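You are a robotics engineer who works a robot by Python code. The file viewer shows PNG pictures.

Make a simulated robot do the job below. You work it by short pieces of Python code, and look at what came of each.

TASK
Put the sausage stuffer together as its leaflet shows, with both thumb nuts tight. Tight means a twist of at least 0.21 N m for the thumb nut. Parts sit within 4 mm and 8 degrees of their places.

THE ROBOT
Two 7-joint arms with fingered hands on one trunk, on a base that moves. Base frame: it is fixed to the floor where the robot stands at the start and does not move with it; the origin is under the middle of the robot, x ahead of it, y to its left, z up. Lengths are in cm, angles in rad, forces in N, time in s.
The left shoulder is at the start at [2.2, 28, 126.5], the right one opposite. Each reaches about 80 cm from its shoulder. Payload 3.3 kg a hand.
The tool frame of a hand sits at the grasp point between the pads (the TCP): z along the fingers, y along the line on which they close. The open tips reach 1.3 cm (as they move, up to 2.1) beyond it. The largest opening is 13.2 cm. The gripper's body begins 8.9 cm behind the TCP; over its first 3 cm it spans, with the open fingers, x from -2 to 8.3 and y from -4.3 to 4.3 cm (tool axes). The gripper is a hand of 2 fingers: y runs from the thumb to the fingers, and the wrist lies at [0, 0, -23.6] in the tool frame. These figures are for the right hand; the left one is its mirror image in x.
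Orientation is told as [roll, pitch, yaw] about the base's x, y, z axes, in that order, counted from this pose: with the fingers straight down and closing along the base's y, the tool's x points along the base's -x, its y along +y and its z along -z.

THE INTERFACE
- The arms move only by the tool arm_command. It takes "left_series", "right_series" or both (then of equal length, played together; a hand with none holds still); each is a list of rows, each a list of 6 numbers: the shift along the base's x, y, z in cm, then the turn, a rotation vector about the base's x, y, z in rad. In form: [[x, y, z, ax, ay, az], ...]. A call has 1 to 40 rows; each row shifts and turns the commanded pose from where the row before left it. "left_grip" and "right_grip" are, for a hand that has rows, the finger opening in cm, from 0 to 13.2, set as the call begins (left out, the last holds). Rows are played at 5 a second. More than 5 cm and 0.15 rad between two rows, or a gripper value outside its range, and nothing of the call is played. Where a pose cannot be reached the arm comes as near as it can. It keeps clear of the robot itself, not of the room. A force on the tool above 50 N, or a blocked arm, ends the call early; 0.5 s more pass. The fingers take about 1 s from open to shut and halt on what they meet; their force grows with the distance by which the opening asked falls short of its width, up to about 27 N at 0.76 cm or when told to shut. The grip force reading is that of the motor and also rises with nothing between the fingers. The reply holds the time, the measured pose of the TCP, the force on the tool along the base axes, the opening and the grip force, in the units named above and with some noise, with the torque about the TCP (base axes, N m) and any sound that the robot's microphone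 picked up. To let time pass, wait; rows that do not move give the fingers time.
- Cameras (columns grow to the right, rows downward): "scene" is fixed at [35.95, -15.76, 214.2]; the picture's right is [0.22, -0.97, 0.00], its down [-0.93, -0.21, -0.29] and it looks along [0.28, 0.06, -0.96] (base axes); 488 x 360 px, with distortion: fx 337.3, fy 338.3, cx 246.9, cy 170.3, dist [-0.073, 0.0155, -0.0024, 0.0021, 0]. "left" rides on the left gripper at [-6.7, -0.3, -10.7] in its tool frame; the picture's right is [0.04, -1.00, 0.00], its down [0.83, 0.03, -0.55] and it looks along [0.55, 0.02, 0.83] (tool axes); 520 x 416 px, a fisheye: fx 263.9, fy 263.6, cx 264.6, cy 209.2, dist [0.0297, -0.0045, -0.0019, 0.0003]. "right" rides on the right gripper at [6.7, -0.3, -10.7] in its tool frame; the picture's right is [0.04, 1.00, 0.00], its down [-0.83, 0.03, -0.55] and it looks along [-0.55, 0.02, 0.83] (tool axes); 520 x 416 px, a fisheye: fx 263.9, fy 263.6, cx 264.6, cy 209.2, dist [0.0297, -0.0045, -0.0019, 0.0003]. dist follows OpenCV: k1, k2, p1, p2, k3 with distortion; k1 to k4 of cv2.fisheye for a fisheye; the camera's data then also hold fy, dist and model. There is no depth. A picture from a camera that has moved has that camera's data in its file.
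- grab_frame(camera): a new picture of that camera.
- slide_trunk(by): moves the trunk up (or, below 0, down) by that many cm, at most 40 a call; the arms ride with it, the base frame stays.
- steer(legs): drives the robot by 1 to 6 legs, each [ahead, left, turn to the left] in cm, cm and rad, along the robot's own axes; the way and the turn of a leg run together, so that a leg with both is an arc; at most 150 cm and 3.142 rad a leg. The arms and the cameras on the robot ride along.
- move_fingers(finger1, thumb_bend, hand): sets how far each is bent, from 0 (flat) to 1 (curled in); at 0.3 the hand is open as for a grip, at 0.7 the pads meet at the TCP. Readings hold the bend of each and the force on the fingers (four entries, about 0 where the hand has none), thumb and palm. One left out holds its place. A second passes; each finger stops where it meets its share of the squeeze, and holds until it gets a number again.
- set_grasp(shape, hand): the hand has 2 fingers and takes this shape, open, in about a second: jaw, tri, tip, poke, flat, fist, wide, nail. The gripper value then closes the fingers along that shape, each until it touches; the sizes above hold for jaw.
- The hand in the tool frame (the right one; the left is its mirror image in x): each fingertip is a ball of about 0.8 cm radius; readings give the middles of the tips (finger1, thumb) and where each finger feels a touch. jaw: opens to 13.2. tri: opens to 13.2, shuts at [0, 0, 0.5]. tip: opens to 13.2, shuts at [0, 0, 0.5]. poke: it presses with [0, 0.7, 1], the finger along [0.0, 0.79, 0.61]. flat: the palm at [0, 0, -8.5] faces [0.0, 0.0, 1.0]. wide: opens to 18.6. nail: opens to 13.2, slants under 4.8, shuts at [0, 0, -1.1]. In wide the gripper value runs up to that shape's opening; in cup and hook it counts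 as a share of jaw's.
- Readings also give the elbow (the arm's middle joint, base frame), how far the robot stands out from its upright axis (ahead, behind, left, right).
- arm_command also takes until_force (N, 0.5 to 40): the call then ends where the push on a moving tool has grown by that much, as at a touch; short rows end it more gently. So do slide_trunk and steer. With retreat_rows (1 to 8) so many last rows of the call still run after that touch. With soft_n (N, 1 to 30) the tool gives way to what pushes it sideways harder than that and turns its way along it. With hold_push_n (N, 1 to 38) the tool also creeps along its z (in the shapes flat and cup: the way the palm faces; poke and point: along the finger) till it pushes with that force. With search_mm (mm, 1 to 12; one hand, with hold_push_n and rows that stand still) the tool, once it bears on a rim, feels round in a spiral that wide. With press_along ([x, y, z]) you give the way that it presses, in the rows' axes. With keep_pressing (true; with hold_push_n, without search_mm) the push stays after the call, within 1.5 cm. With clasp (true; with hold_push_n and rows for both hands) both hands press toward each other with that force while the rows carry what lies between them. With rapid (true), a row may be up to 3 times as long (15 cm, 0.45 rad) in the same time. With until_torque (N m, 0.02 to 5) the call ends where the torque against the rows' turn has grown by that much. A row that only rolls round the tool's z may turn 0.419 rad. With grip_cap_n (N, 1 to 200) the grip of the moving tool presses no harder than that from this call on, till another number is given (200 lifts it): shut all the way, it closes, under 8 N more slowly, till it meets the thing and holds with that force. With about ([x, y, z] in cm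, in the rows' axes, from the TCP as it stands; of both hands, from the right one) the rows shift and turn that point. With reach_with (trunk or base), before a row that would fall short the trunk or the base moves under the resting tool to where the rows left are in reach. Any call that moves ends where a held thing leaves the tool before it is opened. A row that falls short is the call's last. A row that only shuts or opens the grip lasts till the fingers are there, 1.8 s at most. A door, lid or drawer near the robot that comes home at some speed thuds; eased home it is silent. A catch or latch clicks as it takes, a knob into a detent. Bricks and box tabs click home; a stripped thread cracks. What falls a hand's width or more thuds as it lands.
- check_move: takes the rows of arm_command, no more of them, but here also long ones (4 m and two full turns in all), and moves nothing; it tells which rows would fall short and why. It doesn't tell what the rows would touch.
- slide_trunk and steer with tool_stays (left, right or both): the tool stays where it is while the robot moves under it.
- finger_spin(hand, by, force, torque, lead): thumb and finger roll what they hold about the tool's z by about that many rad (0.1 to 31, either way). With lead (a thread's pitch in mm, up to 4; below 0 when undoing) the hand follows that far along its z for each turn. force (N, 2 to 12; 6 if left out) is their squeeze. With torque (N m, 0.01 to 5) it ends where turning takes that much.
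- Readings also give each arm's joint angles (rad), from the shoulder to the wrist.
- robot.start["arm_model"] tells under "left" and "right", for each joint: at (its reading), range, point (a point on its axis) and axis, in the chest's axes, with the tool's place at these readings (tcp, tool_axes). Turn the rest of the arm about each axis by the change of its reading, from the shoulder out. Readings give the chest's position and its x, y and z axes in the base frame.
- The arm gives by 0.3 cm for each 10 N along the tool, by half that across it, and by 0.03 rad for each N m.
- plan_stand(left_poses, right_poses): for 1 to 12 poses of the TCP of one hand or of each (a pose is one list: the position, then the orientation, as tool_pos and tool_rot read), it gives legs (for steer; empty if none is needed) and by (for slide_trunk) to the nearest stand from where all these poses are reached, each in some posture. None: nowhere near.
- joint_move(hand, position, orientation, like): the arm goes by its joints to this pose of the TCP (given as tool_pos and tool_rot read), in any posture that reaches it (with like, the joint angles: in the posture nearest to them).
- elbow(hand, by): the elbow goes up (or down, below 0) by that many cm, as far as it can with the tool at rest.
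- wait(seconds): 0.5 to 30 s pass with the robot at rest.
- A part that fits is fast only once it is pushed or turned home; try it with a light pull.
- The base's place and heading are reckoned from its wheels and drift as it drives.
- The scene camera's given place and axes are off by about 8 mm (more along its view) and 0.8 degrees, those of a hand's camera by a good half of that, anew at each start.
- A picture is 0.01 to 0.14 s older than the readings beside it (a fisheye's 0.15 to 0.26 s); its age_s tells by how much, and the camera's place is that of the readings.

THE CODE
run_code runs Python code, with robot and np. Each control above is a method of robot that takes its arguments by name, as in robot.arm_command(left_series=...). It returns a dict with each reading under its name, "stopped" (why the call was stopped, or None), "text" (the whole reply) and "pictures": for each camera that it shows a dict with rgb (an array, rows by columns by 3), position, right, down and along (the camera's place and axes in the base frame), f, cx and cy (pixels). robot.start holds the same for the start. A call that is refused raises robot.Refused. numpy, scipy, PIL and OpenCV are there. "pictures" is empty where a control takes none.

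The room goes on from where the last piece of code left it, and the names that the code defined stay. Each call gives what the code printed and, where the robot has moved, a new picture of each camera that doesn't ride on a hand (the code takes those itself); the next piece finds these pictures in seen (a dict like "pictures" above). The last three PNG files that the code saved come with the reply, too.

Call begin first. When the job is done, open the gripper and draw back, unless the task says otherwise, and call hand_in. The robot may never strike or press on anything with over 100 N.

Request:
begin()

```text
The code runs in /workdir/runs/start0.
t: 0.0
left_tool_pos: [34.67, 1.69, 123.46]
left_tool_rot: [0.0, 0.0, 0.003]
left_ft_force: [-0.4, -0.4, 0.0]
left_moment: [0.0, 0.0, -0.02]
left_width: 13.17
left_grasp_force: 0.1
left_shape: jaw
left_bend: [0.3, 0.3]
left_finger forces: [0.0, 0.1, 0.1, 0.1, 0.0, 0.1]
left_fingertips: [[-0.02, 7.39, 0.61], [0.04, -7.48, 0.5]]
left_joint angles: [2.602, -0.276, -2.07, 1.168, -1.299, 1.197, -1.794]
left_elbow: [17.57, 17.84, 149.24]
right_tool_pos: [33.83, -23.19, 121.98]
right_tool_rot: [0.0, 0.0, -0.001]
right_ft_force: [0.5, 1.4, 0.2]
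right_moment: [-0.04, -0.03, -0.01]
right_width: 13.21
right_grasp_force: 0.0
right_shape: jaw
right_bend: [0.3, 0.3]
right_finger forces: [0.1, 0.1, 0.0, 0.0, 0.0, 0.0]
right_fingertips: [[-0.1, 7.41, 0.53], [-0.02, -7.35, 0.47]]
right_joint angles: [2.606, 0.428, -2.021, 1.775, -1.461, 0.892, 1.182]
right_elbow: [17.63, -37.69, 149.75]
trunk travel left (down, up): [-54.7, 21.4]
robot x, y, heading: [-0.35, 0.12, 0.007]
stands out: [43.8, 28.0, 34.3, 44.7]
chest position: [0.61, -0.13, 126.6]
chest axes: [[0.9999, 0.0, -0.0142], [0.0, 1.0, 0.0012], [0.0142, -0.0012, 0.9999]]
at 0 s; pictures: scene
```

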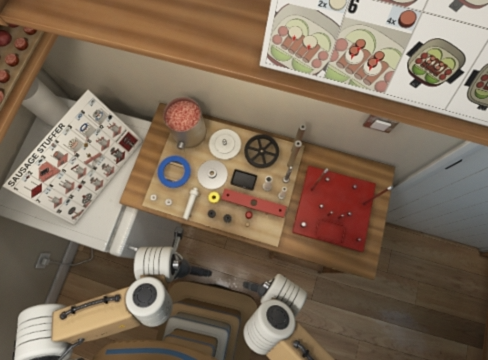

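```python
from PIL import Image
import cv2, json
print(robot.start.keys())
print({k:v for k,v in robot.start['pictures']['scene'].items() if k!='rgb'})
print(robot.start['arm_model'])
def save(p,name,scale=2,crop=None):
    a=p['rgb'] if isinstance(p,dict) else p
    im=Image.fromarray(np.asarray(a).astype(np.uint8))
    if crop: im=im.crop(crop)
    im=im.resize((int(im.width*scale),int(im.height*scale)),Image.BICUBIC)
    im.save(name)
s=robot.grab_frame(camera='scene'); print(s.keys()); print(s['text'])
save(s['pictures']['scene'],'scene.png',3)
l=robot.grab_frame(camera='left'); save(l['pictures']['left'],'l.png',2)
r=robot.grab_frame(camera='right'); save(r['pictures']['right'],'r.png',2)
print({k:v for k,v in r['pictures']['right'].items() if k!='rgb'})
```

```text
dict_keys(['stopped', 'text', 't', 'left_tool_pos', 'left_tool_rot', 'left_ft_force', 'left_moment', 'left_width', 'left_grasp_force', 'left_shape', 'left_bend', 'left_finger forces', 'left_fingertips', 'left_joint angles', 'left_elbow', 'right_tool_pos', 'right_tool_rot', 'right_ft_force', 'right_moment', 'right_width', 'right_grasp_force', 'right_shape', 'right_bend', 'right_finger forces', 'right_fingertips', 'right_joint angles', 'right_elbow', 'trunk travel left (down, up)', 'robot x, y, heading', 'stands out', 'chest position', 'chest axes', 'pictures', 'arm_model'])
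{'position': array([ 35.95, -15.76, 214.2 ]), 'right': array([ 0.2243, -0.9745,  0.    ]), 'down': array([-0.9333, -0.2148, -0.2878]), 'along': array([ 0.2805,  0.0645, -0.9577]), 'f': 337.3, 'cx': 246.9, 'cy': 170.3, 'fy': 338.3, 'dist': array([-0.073 ,  0.0155, -0.0024,  0.0021,  0.    ]), 'model': 'radial', 'age_s': 0.128}
{'left': {'at': [2.60159, -0.27506, -2.06926, 1.1685, -1.2987, 1.19764, -1.7942], 'range': [[-1.15192, 2.96706], [-0.40143, 2.56563], [-2.56563, 2.56563], [0.03491, 2.51327], [-1.46608, 1.46608], [-2.00713, 2.00713], [-3.00197, 3.00197]], 'point': [[1.61, 21.57, 0.07], [1.61, 28.18, 0.06], [5.91, 25.81, 7.29], [16.76, 17.9, 22.88], [26.8, 0.63, 23.78], [33.27, 2.08, 21.3], [33.36, 2.07, 15.8]], 'axis': [[0.0, -1.0, 0.0012], [-0.8593, 0.0006, 0.5114], [-0.4922, 0.2706, -0.8274], [0.8212, 0.4597, -0.3382], [-0.3398, -0.0822, -0.9369], [-0.2209, 0.9753, -0.0055], [-0.0168, 0.0018, 0.9999]], 'slides': [False, False, False, False, False, False, False], 'tcp': [33.67, 2.04, -2.33], 'tool_axes': [[-0.9999, 0.0005, -0.0168], [0.0006, 1.0, -0.0018], [0.0168, -0.0018, -0.9999]]}, 'right': {'at': [2.60613, 0.42691, -2.02039, 1.77483, -1.46067, 0.89274, 1.18176], 'range': [[-1.15192, 2.96706], [-0.40143, 2.56563], [-2.56563, 2.56563], [0.03491, 2.51327], [-1.46608, 1.46608], [-2.00713, 2.00713], [-3.00197, 3.00197]], 'point': [[1.61, -21.26, 0.12], [1.6, -27.87, 0.13], [5.64, -31.47, 6.98], [16.66, -37.57, 23.26], [27.34, -20.69, 24.28], [32.51, -22.79, 19.92], [32.6, -22.79, 14.43]], 'axis': [[0.0, -1.0, 0.0012], [0.8616, -0.0006, -0.5076], [0.462, -0.413, 0.7848], [-0.6846, 0.3964, 0.6117], [0.5667, -0.2383, 0.7887], [0.3804, 0.9248, 0.0061], [0.0171, -0.0005, -0.9999]], 'slides': [False, False, False, False, False, False, False], 'tcp': [32.92, -22.8, -3.71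], 'tool_axes': [[-0.9999, 0.0012, -0.0171], [0.0013, 1.0, -0.0005], [0.0171, -0.0005, -0.9999]]}}
dict_keys(['stopped', 'text', 'taken', 'pictures'])
taken
{'position': array([ 27.21, -23.3 , 132.86]), 'right': array([-0.0393,  0.9992,  0.0015]), 'down': array([0.8328, 0.032 , 0.5526]), 'along': array([ 0.5521,  0.023 , -0.8335]), 'f': 263.9, 'cx': 264.6, 'cy': 209.2, 'fy': 263.6, 'dist': array([ 0.0297, -0.0045, -0.0019,  0.0003]), 'model': 'fisheye', 'age_s': 0.215}
at 0 s; pictures: scene.png, l.png, r.png
```

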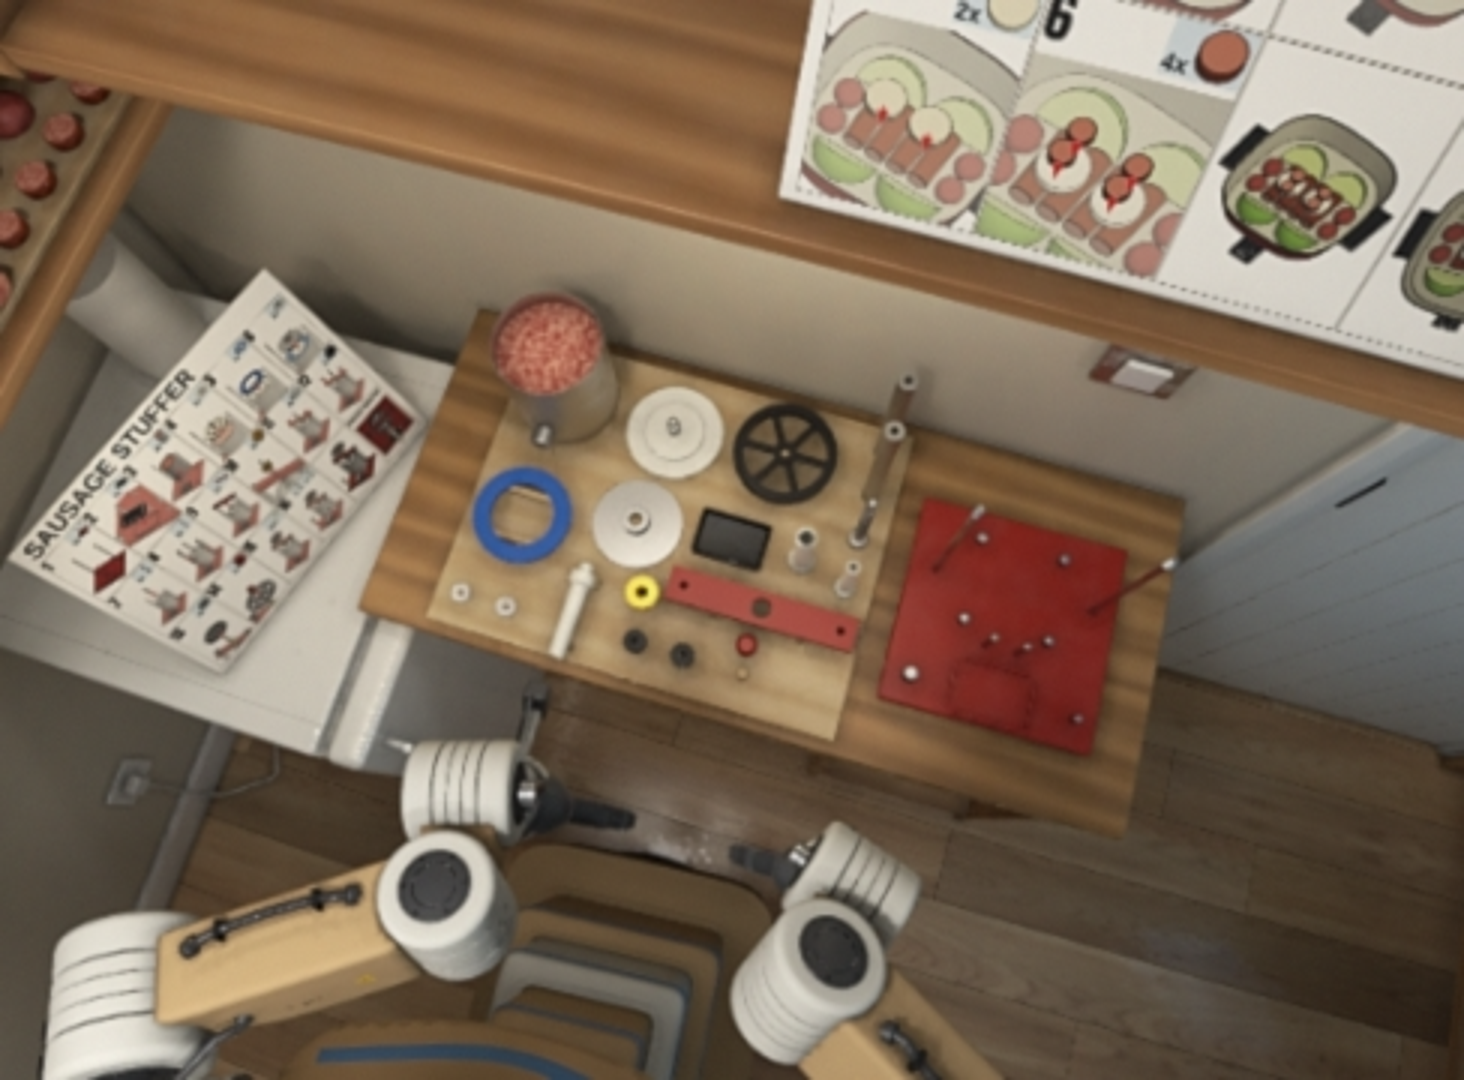

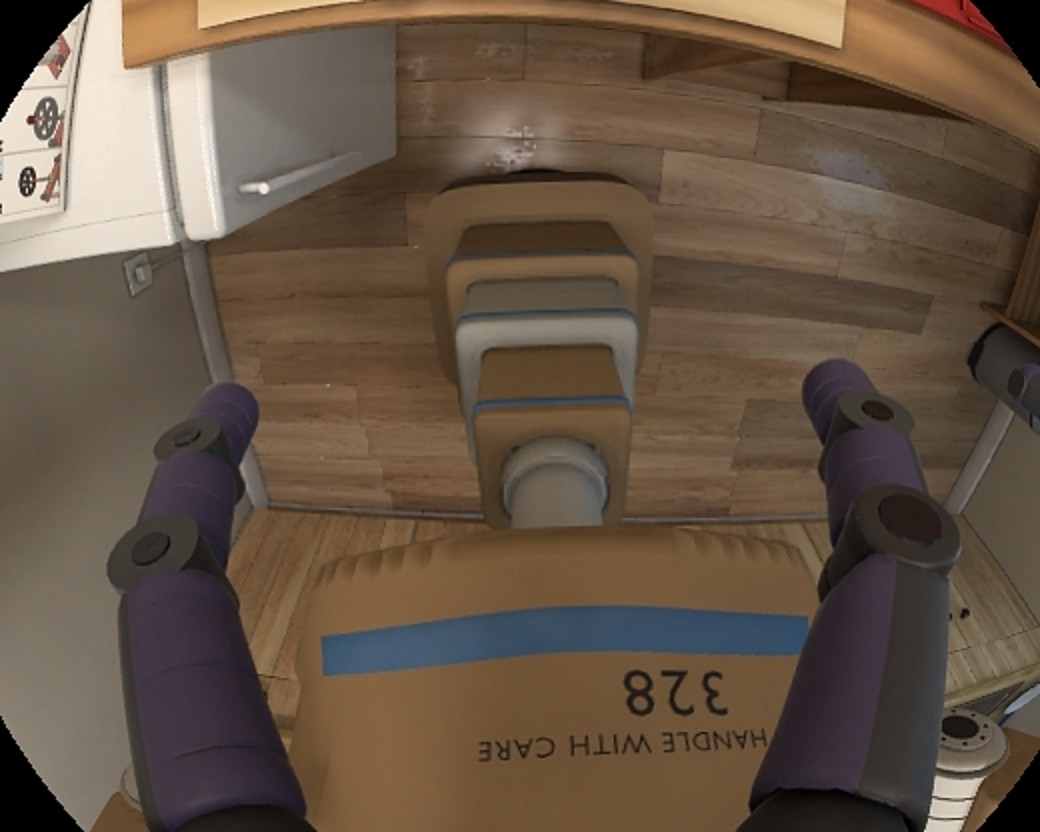

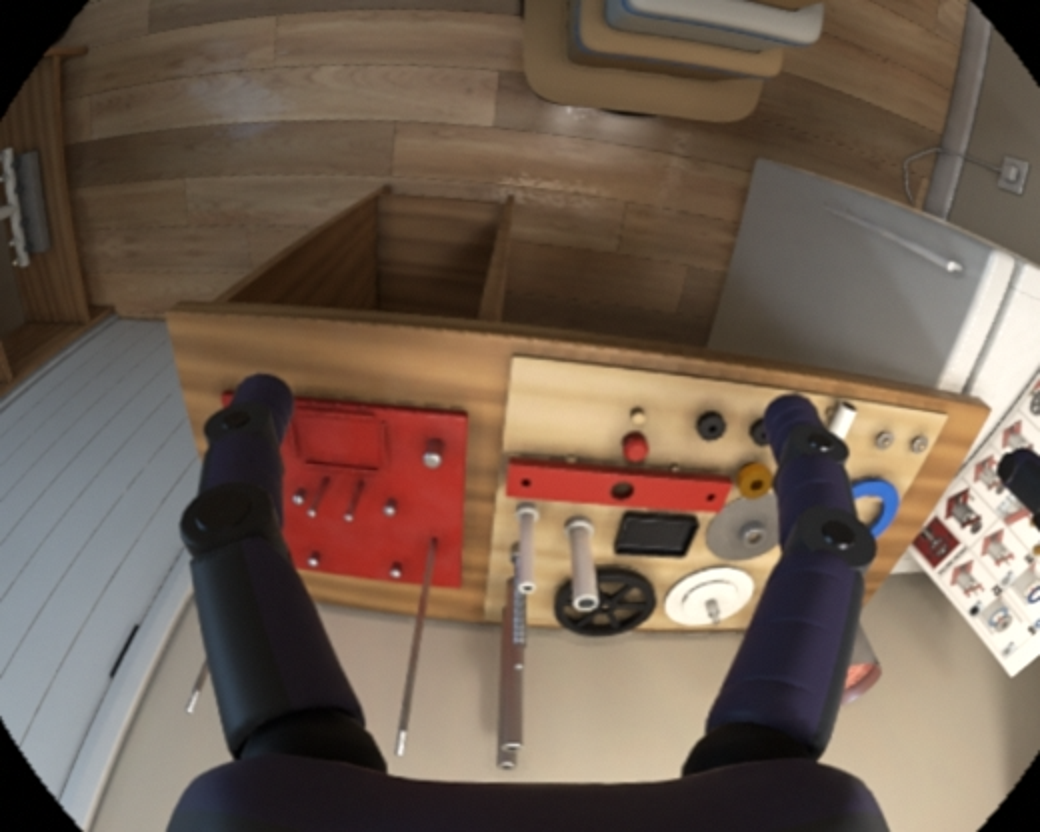

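```python
from scipy.spatial.transform import Rotation as Rot
def K(p): return np.array([[p['f'],0,p['cx']],[0,p['fy'],p['cy']],[0,0,1.]])
def ray(p,u,v):
    pt=np.array([[[u,v]]],float)
    if p['model']=='fisheye':
        x=(u-p['cx'])/p['f']; y=(v-p['cy'])/p['fy']; td=np.hypot(x,y); th=td; k=p['dist']
        for i in range(20):
            th=td/(1+k[0]*th**2+k[1]*th**4+k[2]*th**6+k[3]*th**8)
        d=np.array([np.sin(th)*x/max(td,1e-9),np.sin(th)*y/max(td,1e-9),np.cos(th)])
    else:
        n=cv2.undistortPoints(pt,K(p),np.array(p['dist']))[0,0]; d=np.array([n[0],n[1],1.])
    w=d[0]*np.array(p['right'])+d[1]*np.array(p['down'])+d[2]*np.array(p['along'])
    return np.array(p['position'],float),w/np.linalg.norm(w)
def proj(p,X):
    X=np.atleast_2d(np.array(X,float))-np.array(p['position'])
    c=np.stack([X@np.array(p['right']),X@np.array(p['down']),X@np.array(p['along'])],1)
    if p['model']=='fisheye':
        r=np.hypot(c[:,0],c[:,1]); th=np.arctan2(r,c[:,2]); k=p['dist']
        td=th*(1+k[0]*th**2+k[1]*th**4+k[2]*th**6+k[3]*th**8)
        return np.stack([p['cx']+p['f']*td*c[:,0]/np.maximum(r,1e-9),p['cy']+p['fy']*td*c[:,1]/np.maximum(r,1e-9)],1)
    return cv2.projectPoints(c,np.zeros(3),np.zeros(3),K(p),np.array(p['dist']))[0][:,0]
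def onz(p,u,v,z):
    o,d=ray(p,u,v); return o+d*(z-o[2])/d[2]
def tri(obs):
    A=np.zeros((3,3));b=np.zeros(3);R=[]
    for p,u,v in obs:
        o,d=ray(p,u,v);M=np.eye(3)-np.outer(d,d);A+=M;b+=M@o;R.append((o,M))
    X=np.linalg.solve(A,b); return X.round(2),[round(float(np.linalg.norm(M@(X-o))),2) for o,M in R]
np.set_printoptions(suppress=True,precision=3,linewidth=160)
S0=s['pictures']['scene'];R0=r['pictures']['right'];L0=l['pictures']['left']
def T(a,b): return tri([(S0,a[0]/3,a[1]/3),(R0,b[0]/2,b[1]/2)])
print('table fr',T((1124,833),(168,312)))
print('table fl',T((360,605),(990,405)))
print('board fr',T((834,738),(512,356)))
print('board fl',T((428,614),(947,413)))
print('plate fl',T((879,694),(468,412)))
print('rod L top',T((979,511),(401,750)))
print('rod R top',T((1170,564),(191,708)))
print('rod L bot',T((936,569),(434,541)))
print('leaflet far',T((265,268),(1012,675)))
print('leaflet r',T((429,420),(912,546)))
print('sleeve top',T((894,431),(511,746)))
print('nut',T((460,592),(919,442)))
for uv in [(265,268),(429,420),(222,672),(8,558)]:
    print(onz(S0,uv[0]/3,uv[1]/3,85))
for z in (140,150,160,170):
    print(z,[onz(S0,u/3,v/3,z) for u,v in [(165,100),(1464,400),(0,420)]])
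```

```text
table fr (array([ 44.38, -60.87,  88.06]), [0.83, 0.83])
table fl (array([50.31, 36.11, 90.29]), [1.01, 1.01])
board fr (array([ 46.58, -24.14,  94.62]), [0.27, 0.27])
board fl (array([51.01, 26.72, 91.76]), [1.0, 1.0])
plate fl (array([ 52.95, -28.2 ,  93.32]), [0.49, 0.49])
rod L top (array([ 69.68, -32.18, 117.37]), [0.32, 0.32])
rod R top (array([ 68.79, -51.62, 117.21]), [0.56, 0.56])
rod L bot (array([ 69.35, -32.24,  93.87]), [0.35, 0.35])
leaflet far (array([ 82.93,  50.94, 111.92]), [1.14, 1.14])
leaflet r (array([75.36, 35.33, 90.53]), [0.38, 0.38])
sleeve top (array([ 77.86, -22.97, 113.2 ]), [0.05, 0.05])
nut (array([54.46, 23.2 , 92.75]), [1.08, 1.08])
[94.194 69.437 85.   ]
[76.832 37.869 85.   ]
[37.255 53.9   85.   ]
[44.529 89.27  85.   ]
140 [array([ 83.639,  48.887, 140.   ]), array([ 80.038, -66.27 , 140.   ]), array([ 51.473,  50.292, 140.   ])]
150 [array([ 77.212,  40.174, 150.   ]), array([ 74.096, -59.463, 150.   ]), array([ 49.381,  41.39 , 150.   ])]
160 [array([ 70.785,  31.462, 160.   ]), array([ 68.154, -52.656, 160.   ]), array([ 47.289,  32.488, 160.   ])]
170 [array([ 64.358,  22.749, 170.   ]), array([ 62.213, -45.848, 170.   ]), array([ 45.197,  23.586, 170.   ])]
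at 0 s; pictures: none, as the robot has not moved
```

```python
R0m=np.diag([-1.,1,-1])
ST={'r':robot.start}
def upd(x):
    if 'left_tool_pos' in x: ST['r']=x
    return x
def rpy2R(rpy): return Rot.from_euler('xyz',rpy).as_matrix()@R0m
def R2rpy(R): return Rot.from_matrix(R@R0m).as_euler('xyz')
def pos(h): return np.array(ST['r'][h+'_tool_pos'],float)
def rot(h): return rpy2R(ST['r'][h+'_tool_rot'])
def brief(h,x=None):
    x=x or ST['r']
    print(h,'t',x['t'],'pos',x[h+'_tool_pos'],'rot',x[h+'_tool_rot'],'F',x[h+'_ft_force'],'M',x[h+'_moment'],'w',x[h+'_width'],'gf',x[h+'_grasp_force'],'stop:',x['stopped'])
def joints(h):
    x=ST['r'];print(h,'q',x[h+'_joint angles'],'elbow',x[h+'_elbow'],'chest',x['chest position'])
def mkrows(p0,Ra,p1,Rb,step=3.0,astep=0.12):
    dp=np.array(p1,float)-p0; rv=Rot.from_matrix(Rb@Ra.T).as_rotvec()
    n=int(max(1,np.ceil(np.linalg.norm(dp)/step),np.ceil(np.linalg.norm(rv)/astep)))
    return [list(dp/n)+list(rv/n)]*n
def cmd(h,rows,grip=None,**kw):
    x=None
    for i in range(0,len(rows),40):
        a={h+'_series':[[float(v) for v in r_] for r_ in rows[i:i+40]]}
        if grip is not None: a[h+'_grip']=float(grip)
        x=upd(robot.arm_command(**a,**kw))
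        if x['stopped']: break
    return x
def asR(R,h):
    if R is None: return rot(h)
    R=np.array(R,float)
    return rpy2R(R) if R.shape==(3,) else R
def go(h,p=None,R=None,grip=None,step=3.0,astep=0.12,q=False,**kw):
    p=pos(h) if p is None else np.array(p,float)
    x=cmd(h,mkrows(pos(h),rot(h),p,asR(R,h),step,astep),grip,**kw)
    if not q or x['stopped']: brief(h)
    return x
def chk(h,p,R=None):
    rows=mkrows(pos(h),rot(h),p,asR(R,h),5,0.15)
    if len(rows)>40: rows=mkrows(pos(h),rot(h),p,asR(R,h),10,0.3)
    x=robot.check_move(**{h+'_series':[[float(v) for v in r_] for r_ in rows]}); print(x['text']); return x
def cam(c,name=None,scale=2,crop=None):
    p=robot.grab_frame(camera=c)['pictures'][c]
    if name: save(p,name,scale,crop)
    return p
chk('right',[40,-23,125],[0,-1.15,0.45])
x=go('right',[40,-23,125],[0,-1.15,0.45]); print(x['text'])
upd(robot.wait(seconds=0.5))
R1=cam('right','r.png')
```

```text
right hand would fall short: row 8, 9 (row 8: joint 1, 4 at its end (1 is at the shoulder); short by 0.7 cm and 0.122 rad; the last pose is in reach with the trunk moved by -5.0 cm; with reach_with the robot looks for a place from which the rows are in reach)
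right fingertips at the last pose, as now bent (base frame): [[37.1, -15.9, 125.0], [43.6, -29.3, 125.0]]
right t 3.1 pos [38.84, -22.93, 124.55] rot [0.07, -0.906, 0.302] F [-0.1, 0.2, 0.3] M [-0.01, -0.05, -0.04] w 13.21 gf 0.1 stop: None
t: 3.1
left_tool_pos: [34.69, 1.71, 123.48]
left_tool_rot: [0.002, 0.002, 0.003]
left_ft_force: [-1.0, -0.1, 0.5]
left_moment: [0.04, 0.03, 0.0]
left_width: 13.17
left_grasp_force: 0.0
left_shape: jaw
left_bend: [0.3, 0.3]
left_finger forces: [0.0, 0.0, 0.1, 0.0, 0.0, 0.0]
left_fingertips: [[-0.02, 7.39, 0.61], [0.04, -7.48, 0.5]]
left_joint angles: [2.601, -0.276, -2.077, 1.166, -1.297, 1.203, -1.799]
left_elbow: [17.57, 17.84, 149.24]
right_tool_pos: [38.84, -22.93, 124.55]
right_tool_rot: [0.07, -0.906, 0.302]
right_ft_force: [-0.1, 0.2, 0.3]
right_moment: [-0.01, -0.05, -0.04]
right_width: 13.21
right_grasp_force: 0.1
right_shape: jaw
right_bend: [0.3, 0.3]
right_finger forces: [0.0, 0.0, 0.1, 0.0, 0.1, 0.0]
right_fingertips: [[-0.1, 7.41, 0.53], [-0.02, -7.35, 0.47]]
right_joint angles: [2.96, 0.929, -2.231, 2.519, -0.887, 0.009, 1.292]
right_elbow: [7.78, -49.96, 145.29]
right hand out of reach, approached as far as the arm can: row 10 (row 10: joint 1, 4 at its end (1 is at the shoulder); short by 0.4 cm and 0.105 rad)
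right joints allow a turn about the tool's z of: [1.745, -4.189]
trunk travel left (down, up): [-54.7, 21.4]
robot x, y, heading: [-0.35, 0.12, 0.007]
stands out: [43.8, 28.0, 34.2, 57.4]
chest position: [0.59, -0.18, 126.51]
chest axes: [[0.9999, 0.0, -0.0135], [0.0, 1.0, 0.0018], [0.0135, -0.0018, 0.9999]]
at 4 s; pictures: scene, r.png
```

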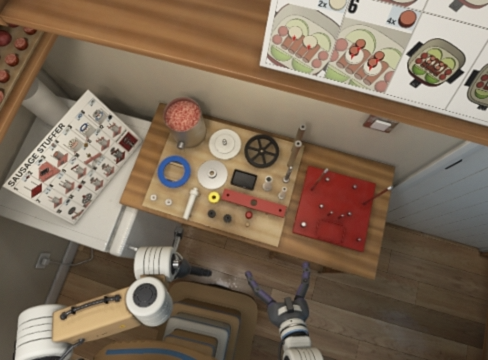

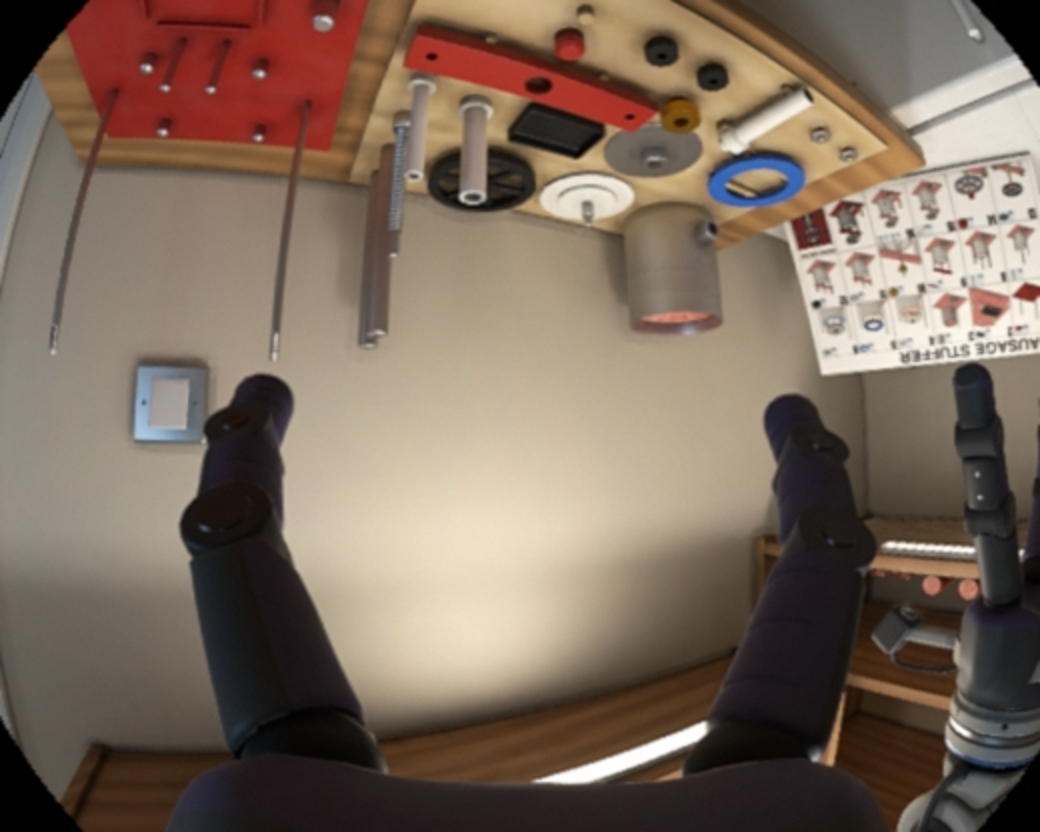

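```python
def T(a,b): return tri([(S0,a[0]/3,a[1]/3),(R1,b[0]/2,b[1]/2)])
print('leaf TR',T((265,268),(822,375)))
print('leaf BR',T((429,420),(778,205)))
print('leaf BL',T((222,672),(1030,152)))
print('rodL',T((979,511),(274,357)),'rodR',T((1170,564),(54,351)))
print('switch',T((1141,372),(171,403)))
for uv in [(760,540),(870,560),(940,565),(100,745),(745,648),(850,680),(835,720),(932,585)]:
    o,d=ray(R1,uv[0]/2,uv[1]/2); print(uv,d,[ (o+d*(88-o[0])/d[0]).round(0), (o+d*(70-o[1])/d[1]).round(0)])
for uv in [(165,100),(0,420),(35,178),(62,130)]:
    o,d=ray(S0,uv[0]/3,uv[1]/3); print(uv,[(o+d*(z-o[2])/d[2]).round(0) for z in (125,135,145,155)])
```

```text
leaf TR (array([ 82.52,  50.39, 112.86]), [1.11, 1.11])
leaf BR (array([76.87, 36.32, 87.24]), [0.97, 0.97])
leaf BL (array([38.64, 52.41, 87.06]), [1.45, 1.45])
rodL (array([ 69.39, -32.06, 118.12]), [0.31, 0.31]) rodR (array([ 68.48, -51.22, 118.09]), [0.62, 0.62])
switch (array([ 87.09, -45.6 , 120.18]), [0.37, 0.37])
(760, 540) [0.675 0.721 0.157] [array([ 88.,  38., 140.]), array([118.,  70., 147.])]
(870, 560) [0.51  0.838 0.192] [array([ 88.,  73., 149.]), array([ 86.,  70., 148.])]
(940, 565) [0.397 0.896 0.199] [array([ 88., 110., 156.]), array([ 70.,  70., 148.])]
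(100, 745) [ 0.789 -0.408  0.46 ] [array([ 88., -59., 161.]), array([-161.,   70.,   16.])]
(745, 648) [0.654 0.672 0.346] [array([ 88.,  35., 158.]), array([122.,  70., 176.])]
(850, 680) [0.492 0.778 0.391] [array([ 88.,  69., 174.]), array([ 89.,  70., 175.])]
(835, 720) [0.489 0.744 0.456] [array([ 88.,  65., 183.]), array([ 91.,  70., 186.])]
(932, 585) [0.405 0.884 0.232] [array([ 88., 105., 161.]), array([ 72.,  70., 151.])]
(165, 100) [array([ 93.,  62., 125.]), array([ 87.,  53., 135.]), array([ 80.,  45., 145.]), array([ 74.,  36., 155.])]
(0, 420) [array([ 55.,  64., 125.]), array([ 53.,  55., 135.]), array([ 50.,  46., 145.]), array([ 48.,  37., 155.])]
(35, 178) [array([ 81.,  72., 125.]), array([ 76.,  62., 135.]), array([ 71.,  53., 145.]), array([ 66.,  43., 155.])]
(62, 130) [array([ 87.,  72., 125.]), array([ 82.,  62., 135.]), array([ 76.,  52., 145.]), array([ 70.,  42., 155.])]
at 4 s; pictures: none, as the robot has not moved
```

```python
def unit(v): v=np.array(v,float); return v/np.linalg.norm(v)
CAM={'left':(np.array([-6.7,-0.3,-10.7]),np.array([[0.04,-1,0],[0.83,0.03,-0.55],[0.55,0.02,0.83]])),
     'right':(np.array([6.7,-0.3,-10.7]),np.array([[0.04,1,0],[-0.83,0.03,-0.55],[-0.55,0.02,0.83]]))}
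def campose(h,target,along,down,dist):
    a=unit(along); d=np.array(down,float); d=unit(d-a*(d@a)); rr=np.cross(d,a)
    W=np.stack([rr,d,a],1); C=CAM[h][1].T
    U,_,Vt=np.linalg.svd(W@C.T); R=U@Vt
    c=np.array(target,float)-a*dist
    return c-R@CAM[h][0],R
go('right',[33.8,-23.2,122],[0,0,0])
BL=np.array([38.64,52.41,87.06]);BR=np.array([76.87,36.32,87.24]);TR=np.array([82.52,50.39,112.86])
U_=BR-BL;V_=TR-BR;N_=unit(np.cross(U_,V_))
p,R=campose('left',BL+0.5*U_+0.5*V_,-N_,-U_,28)
print(p,R2rpy(R),R)
chk('left',p,R)
```

```text
right t 6.0 pos [33.73, -23.05, 121.99] rot [0.001, -0.002, -0.003] F [0.0, 1.1, -0.2] M [0.02, -0.01, -0.02] w 13.21 gf 0.1 stop: None
[ 55.719  39.113 107.829] [ 1.109 -0.323 -0.9  ] [[-0.59   0.172  0.789]
 [ 0.743  0.499  0.446]
 [-0.317  0.849 -0.422]]
every row is in reach
left fingertips at the last pose, as now bent (base frame): [[57.3, 43.2, 113.9], [54.6, 35.8, 101.3]]
at 6 s; pictures: scene
```

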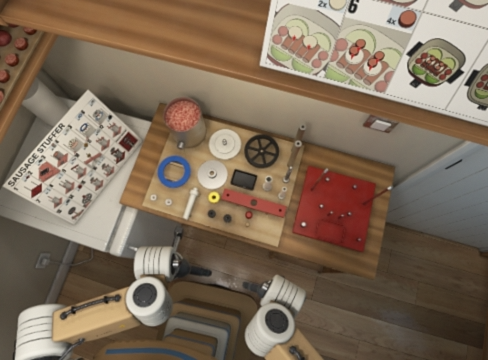

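```python
go('left',[42,30,120],Rot.from_rotvec(0.6*Rot.from_matrix(R@rot('left').T).as_rotvec()).as_matrix()@rot('left'));joints('left')
go('left',p,R);joints('left')
upd(robot.wait(seconds=0.5))
L1=cam('left'); save(np.rot90(L1['rgb'],-1),'l.png',2.5)
```

```text
left t 8.5 pos [42.05, 30.16, 120.05] rot [0.618, -0.314, -0.494] F [0.5, 0.1, 0.3] M [0.01, -0.01, 0.03] w 13.17 gf 0.0 stop: None
left q [2.74, 0.257, -2.314, 2.138, -1.218, 0.258, -2.004] elbow [15.41, 33.46, 152.13] chest [0.62, -0.03, 126.4]
left t 11.1 pos [55.51, 39.24, 107.75] rot [1.119, -0.323, -0.906] F [-0.4, 0.4, -0.6] M [-0.03, 0.01, 0.02] w 13.17 gf 0.1 stop: None
left q [2.058, 0.403, -2.478, 1.911, -1.248, -0.869, -2.276] elbow [27.19, 37.73, 137.33] chest [0.84, -0.03, 126.5]
at 12 s; pictures: scene, l.png
```

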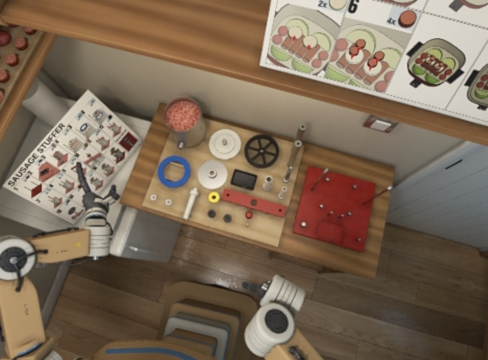

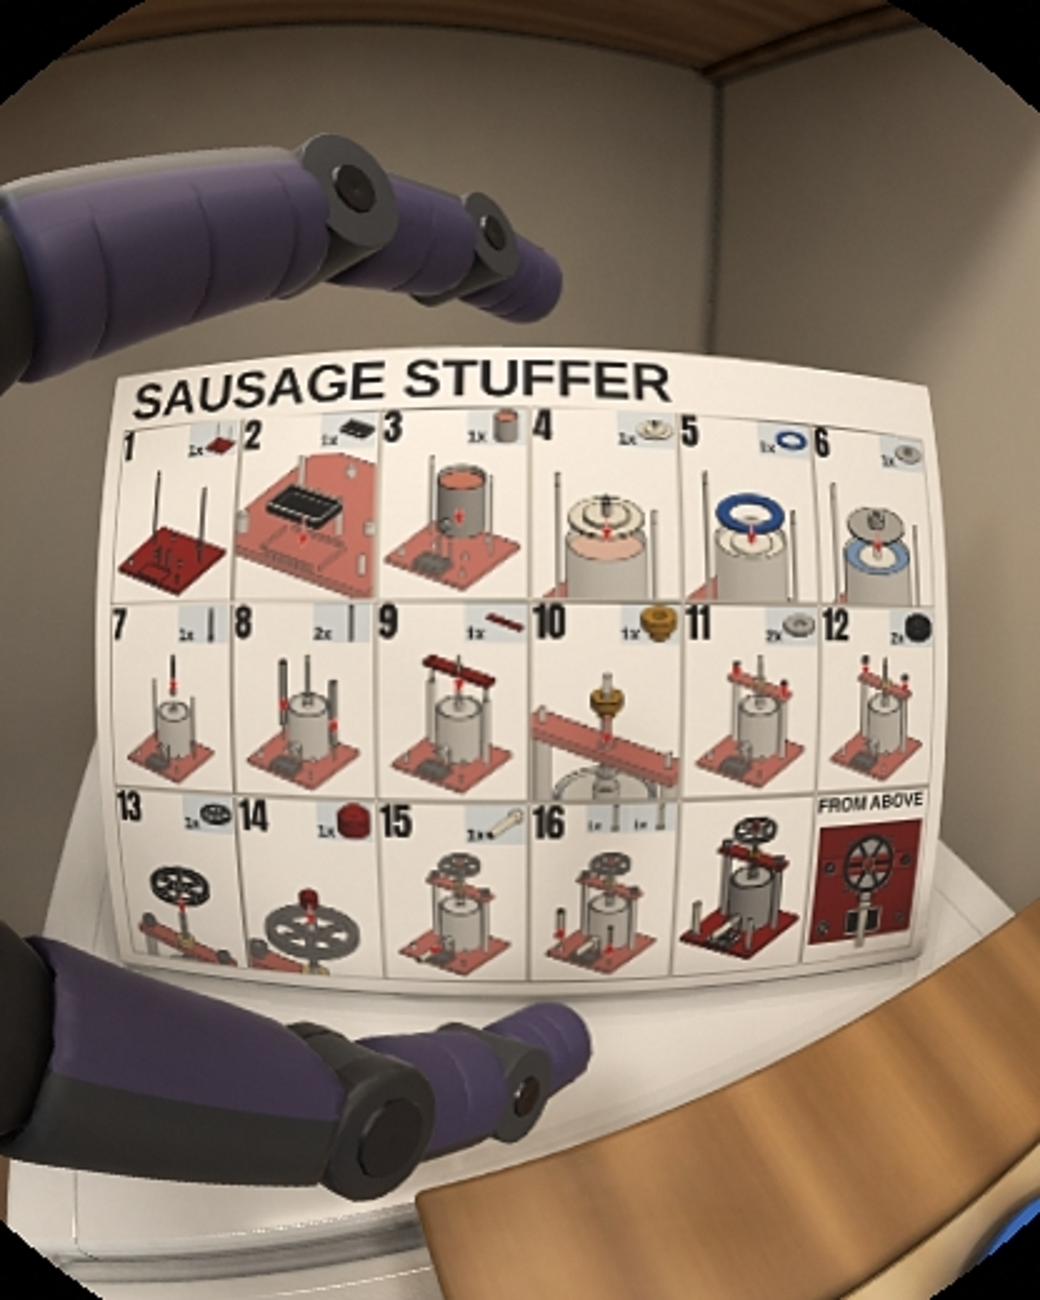

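```python
def un(x,y): return (y/2.5-0.5, 415-(x/2.5-0.5))
cs=[un(98,957),un(922,956),un(929,386),un(117,378)]
o=L1['position']; ds=[ray(L1,*c)[1] for c in cs]
from scipy.optimize import least_squares
print(tri([(L1,*cs[0]),(S0,222/3,672/3),(R1,515,76)]),tri([(L1,*cs[1]),(S0,429/3,420/3)]),tri([(L1,*cs[2]),(S0,265/3,268/3),(R1,411,187.5)]),tri([(L1,*cs[3]),(S0,8/3,558/3)]))
def f(t):
    P=[o+d*k for d,k in zip(ds,t)]
    return list(P[0]+P[2]-P[1]-P[3])+[np.linalg.norm(P[1]-P[0])-42]
t=least_squares(f,[35]*4).x; P=[o+d*k for d,k in zip(ds,t)]; print(np.array(P), np.linalg.norm(P[2]-P[1]))
```

```text
(array([38.4 , 51.87, 87.64]), [0.39, 1.29, 1.65]) (array([75.58, 36.06, 88.62]), [0.29, 0.29]) (array([ 82.59,  50.12, 112.74]), [0.53, 1.34, 0.9]) (array([ 43.48,  67.38, 112.26]), [0.78, 0.78])
[[ 37.834  52.192  87.37 ]
 [ 76.628  36.097  87.343]
 [ 83.277  50.015 112.455]
 [ 44.483  66.11  112.482]] 29.47133063259398
at 12 s; pictures: none, as the robot has not moved
```

```python
BL,BR,TR,TL=P; U_=BR-BL;V_=TR-BR;N_=unit(np.cross(U_,V_))
def rect(p,O,U,V,W,H):
    a,b=np.meshgrid((np.arange(W)+.5)/W,(np.arange(H)+.5)/H)
    X=np.array(O)+a.reshape(-1,1)*np.array(U)+b.reshape(-1,1)*np.array(V)
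    uv=proj(p,X).astype(np.float32).reshape(H,W,2)
    return cv2.remap(np.asarray(p['rgb']),uv[...,0],uv[...,1],cv2.INTER_CUBIC)
LF=[]
for i,u in enumerate((0.5,0.8,0.22)):
    p,R=campose('left',BL+u*U_+0.5*V_,-N_,-U_,17.5)
    go('left',p,R,step=2,until_force=8);joints('left')
    upd(robot.wait(seconds=0.5))
    ps=[cam('left') for k in range(4)]
    q_=dict(ps[0]); q_['rgb']=np.mean([x['rgb'] for x in ps],0).astype(np.uint8); LF.append(q_)
    save(rect(q_,TL+(u-0.24)*U_-0.08*V_,0.48*U_,-0.95*V_,1000,1400),f'leaf{i}.png',1)
```

```text
left t 16.1 pos [59.07, 47.19, 102.51] rot [1.087, -0.329, -0.888] F [0.2, -0.4, 0.2] M [-0.03, -0.01, 0.02] w 13.17 gf 0.0 stop: None
left q [1.932, 0.689, -2.512, 1.665, -0.651, -0.901, -2.981] elbow [25.1, 45.2, 132.53] chest [0.74, 0.06, 126.34]
left t 22.8 pos [70.95, 42.3, 102.62] rot [1.09, -0.329, -0.888] F [-0.7, 0.1, 0.0] M [0.02, -0.01, 0.01] w 13.17 gf 0.1 stop: None
left q [1.712, 0.29, -2.478, 0.93, -0.609, -0.506, -3.019] elbow [30.57, 34.72, 127.85] chest [0.65, 0.01, 126.43]
left t 31.8 pos [53.67, 48.98, 102.62] rot [1.097, -0.318, -0.876] F [-0.1, 0.0, -1.0] M [0.01, 0.02, -0.05] w 13.17 gf 0.1 stop: None
left q [2.005, 0.841, -2.566, 1.897, -0.681, -1.047, -2.981] elbow [21.95, 48.87, 132.87] chest [0.7, 0.1, 126.45]
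at 32 s; pictures: scene, leaf0.png, leaf1.png, leaf2.png
```

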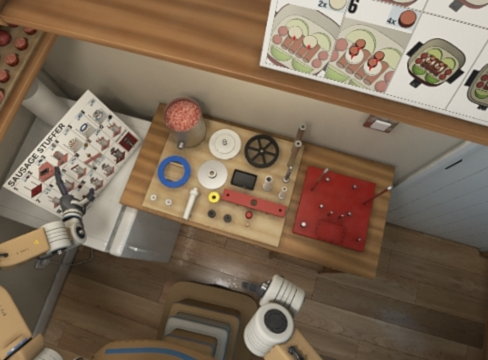

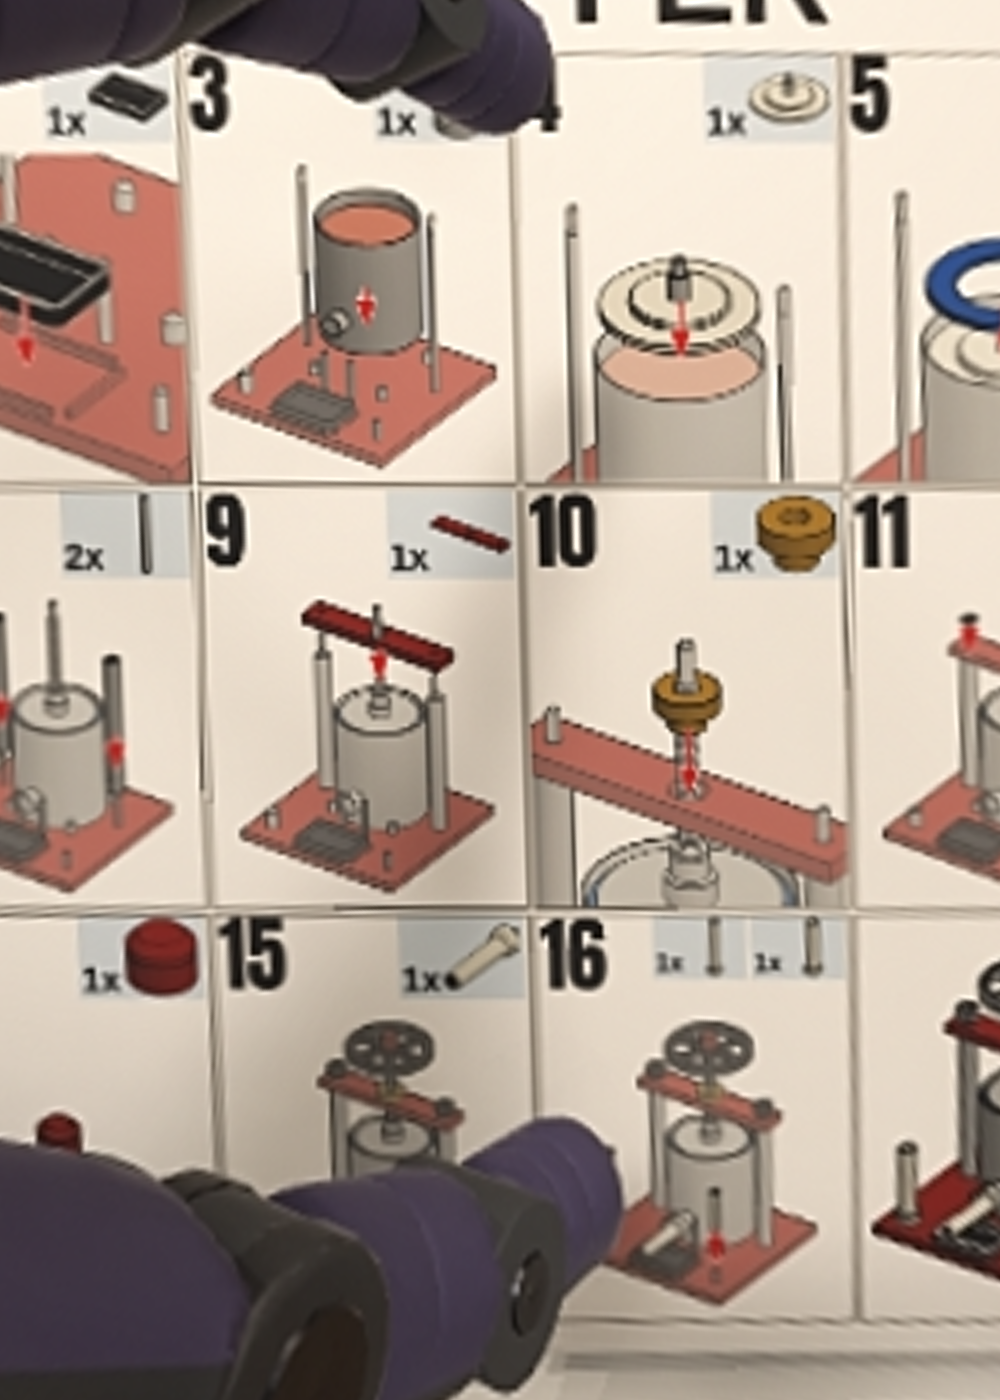

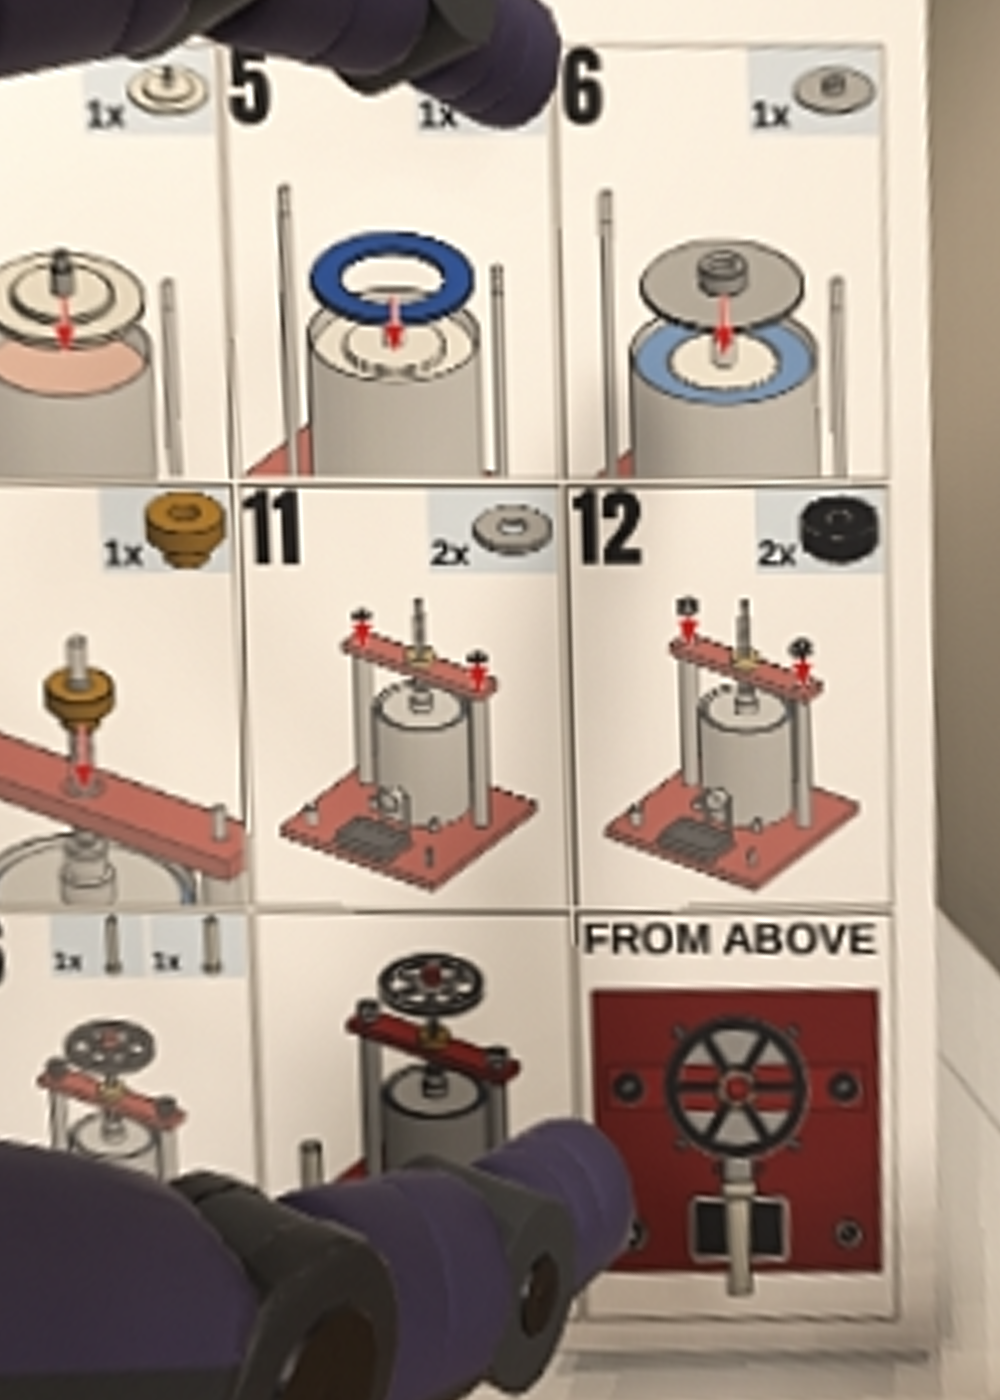

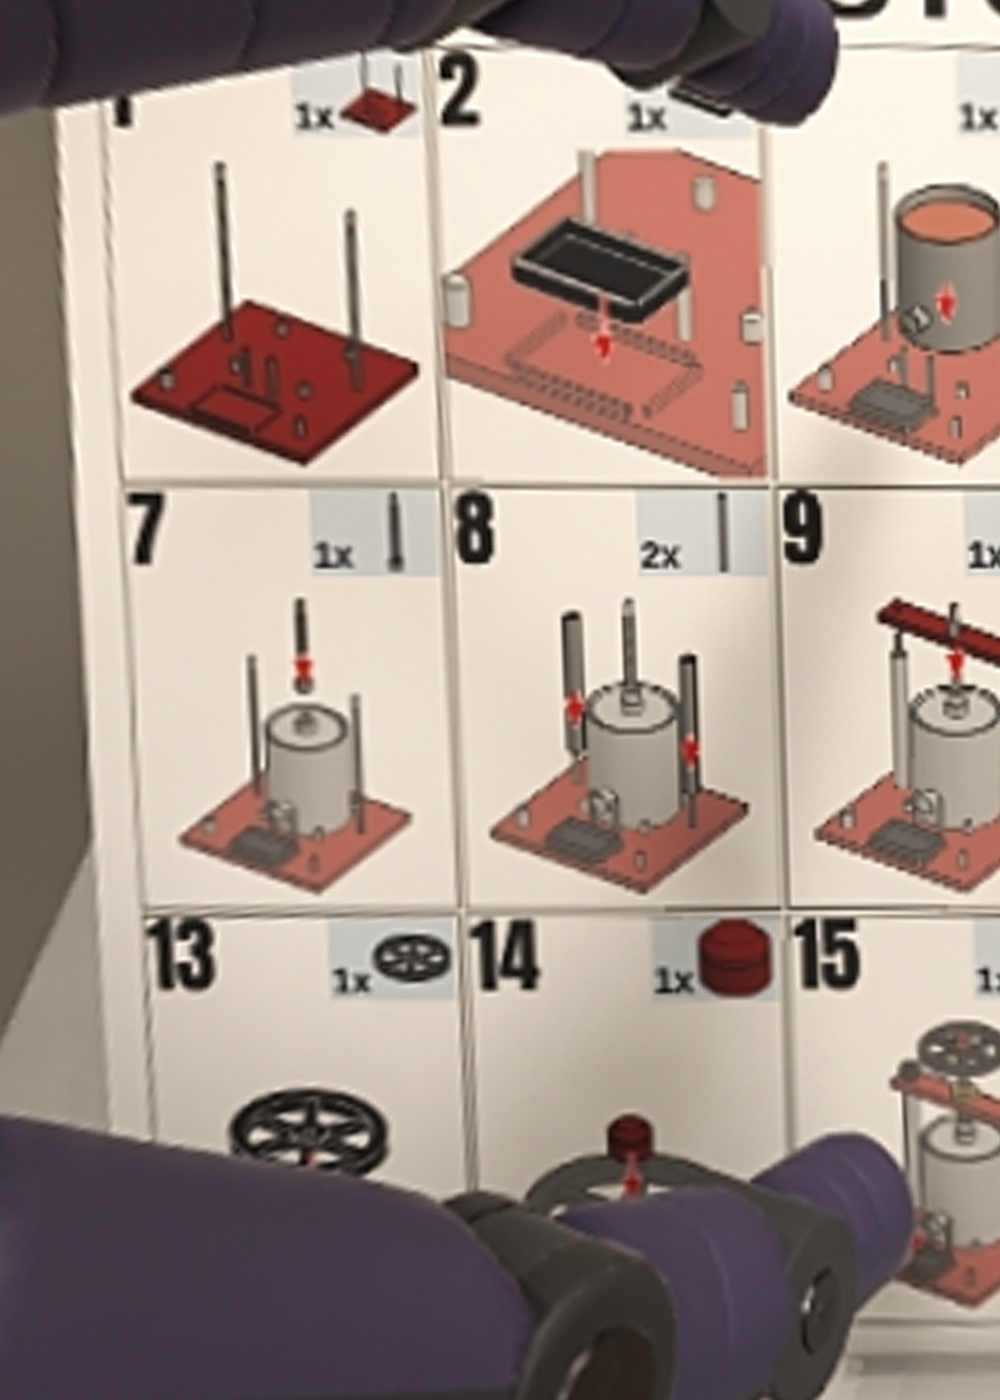

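```python
def avg(c,n=4):
    ps=[cam(c) for k in range(n)]
    q_=dict(ps[-1]); q_['rgb']=np.mean([x['rgb'] for x in ps],0).astype(np.uint8); return q_
a=np.radians(17); al=-(N_*np.cos(a)+unit(V_)*np.sin(a))
for i,(u,v,dd) in enumerate(((0.33,0.3,20),(0.66,0.32,20))):
    p,R=campose('left',BL+u*U_+v*V_,al,-U_,dd)
    print(p,p+R@[0,-7.4,0.5],p+R@[0,7.4,0.5],N_@(p+R@[0,7.4,0.5]-BL))
    go('left',p,R,step=2,until_force=5);joints('left')
    upd(robot.wait(seconds=0.5))
    q_=avg('left'); LF.append(q_)
    save(rect(q_,BL+(u-0.33)*U_+0.36*V_,0.68*U_,-0.37*V_,1900,720),f'leaf{i}.png',1)
```

```text
[ 51.124  46.429 100.447] [49.535 41.281 95.351] [ 53.429  51.882 104.916] 4.3290857539483225
left t 34.5 pos [51.18, 46.55, 100.43] rot [0.801, -0.451, -0.774] F [0.2, 0.6, -0.5] M [-0.01, -0.03, 0.02] w 13.17 gf 0.1 stop: None
left q [2.046, 1.004, -2.468, 1.965, -0.674, -0.798, -2.998] elbow [18.66, 51.62, 132.43] chest [0.72, 0.12, 126.6]
[ 64.059  41.397 100.941] [62.47  36.248 95.844] [ 66.364  46.849 105.41 ] 4.329085753948328
left t 41.1 pos [64.03, 41.42, 100.53] rot [0.801, -0.449, -0.774] F [0.0, -0.3, -0.7] M [0.0, 0.01, 0.03] w 13.17 gf 0.0 stop: None
left q [1.808, 0.599, -2.258, 1.361, -0.696, -0.534, -2.993] elbow [27.46, 42.43, 130.67] chest [0.65, 0.12, 126.56]
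at 42 s; pictures: scene, leaf0.png, leaf1.png
```

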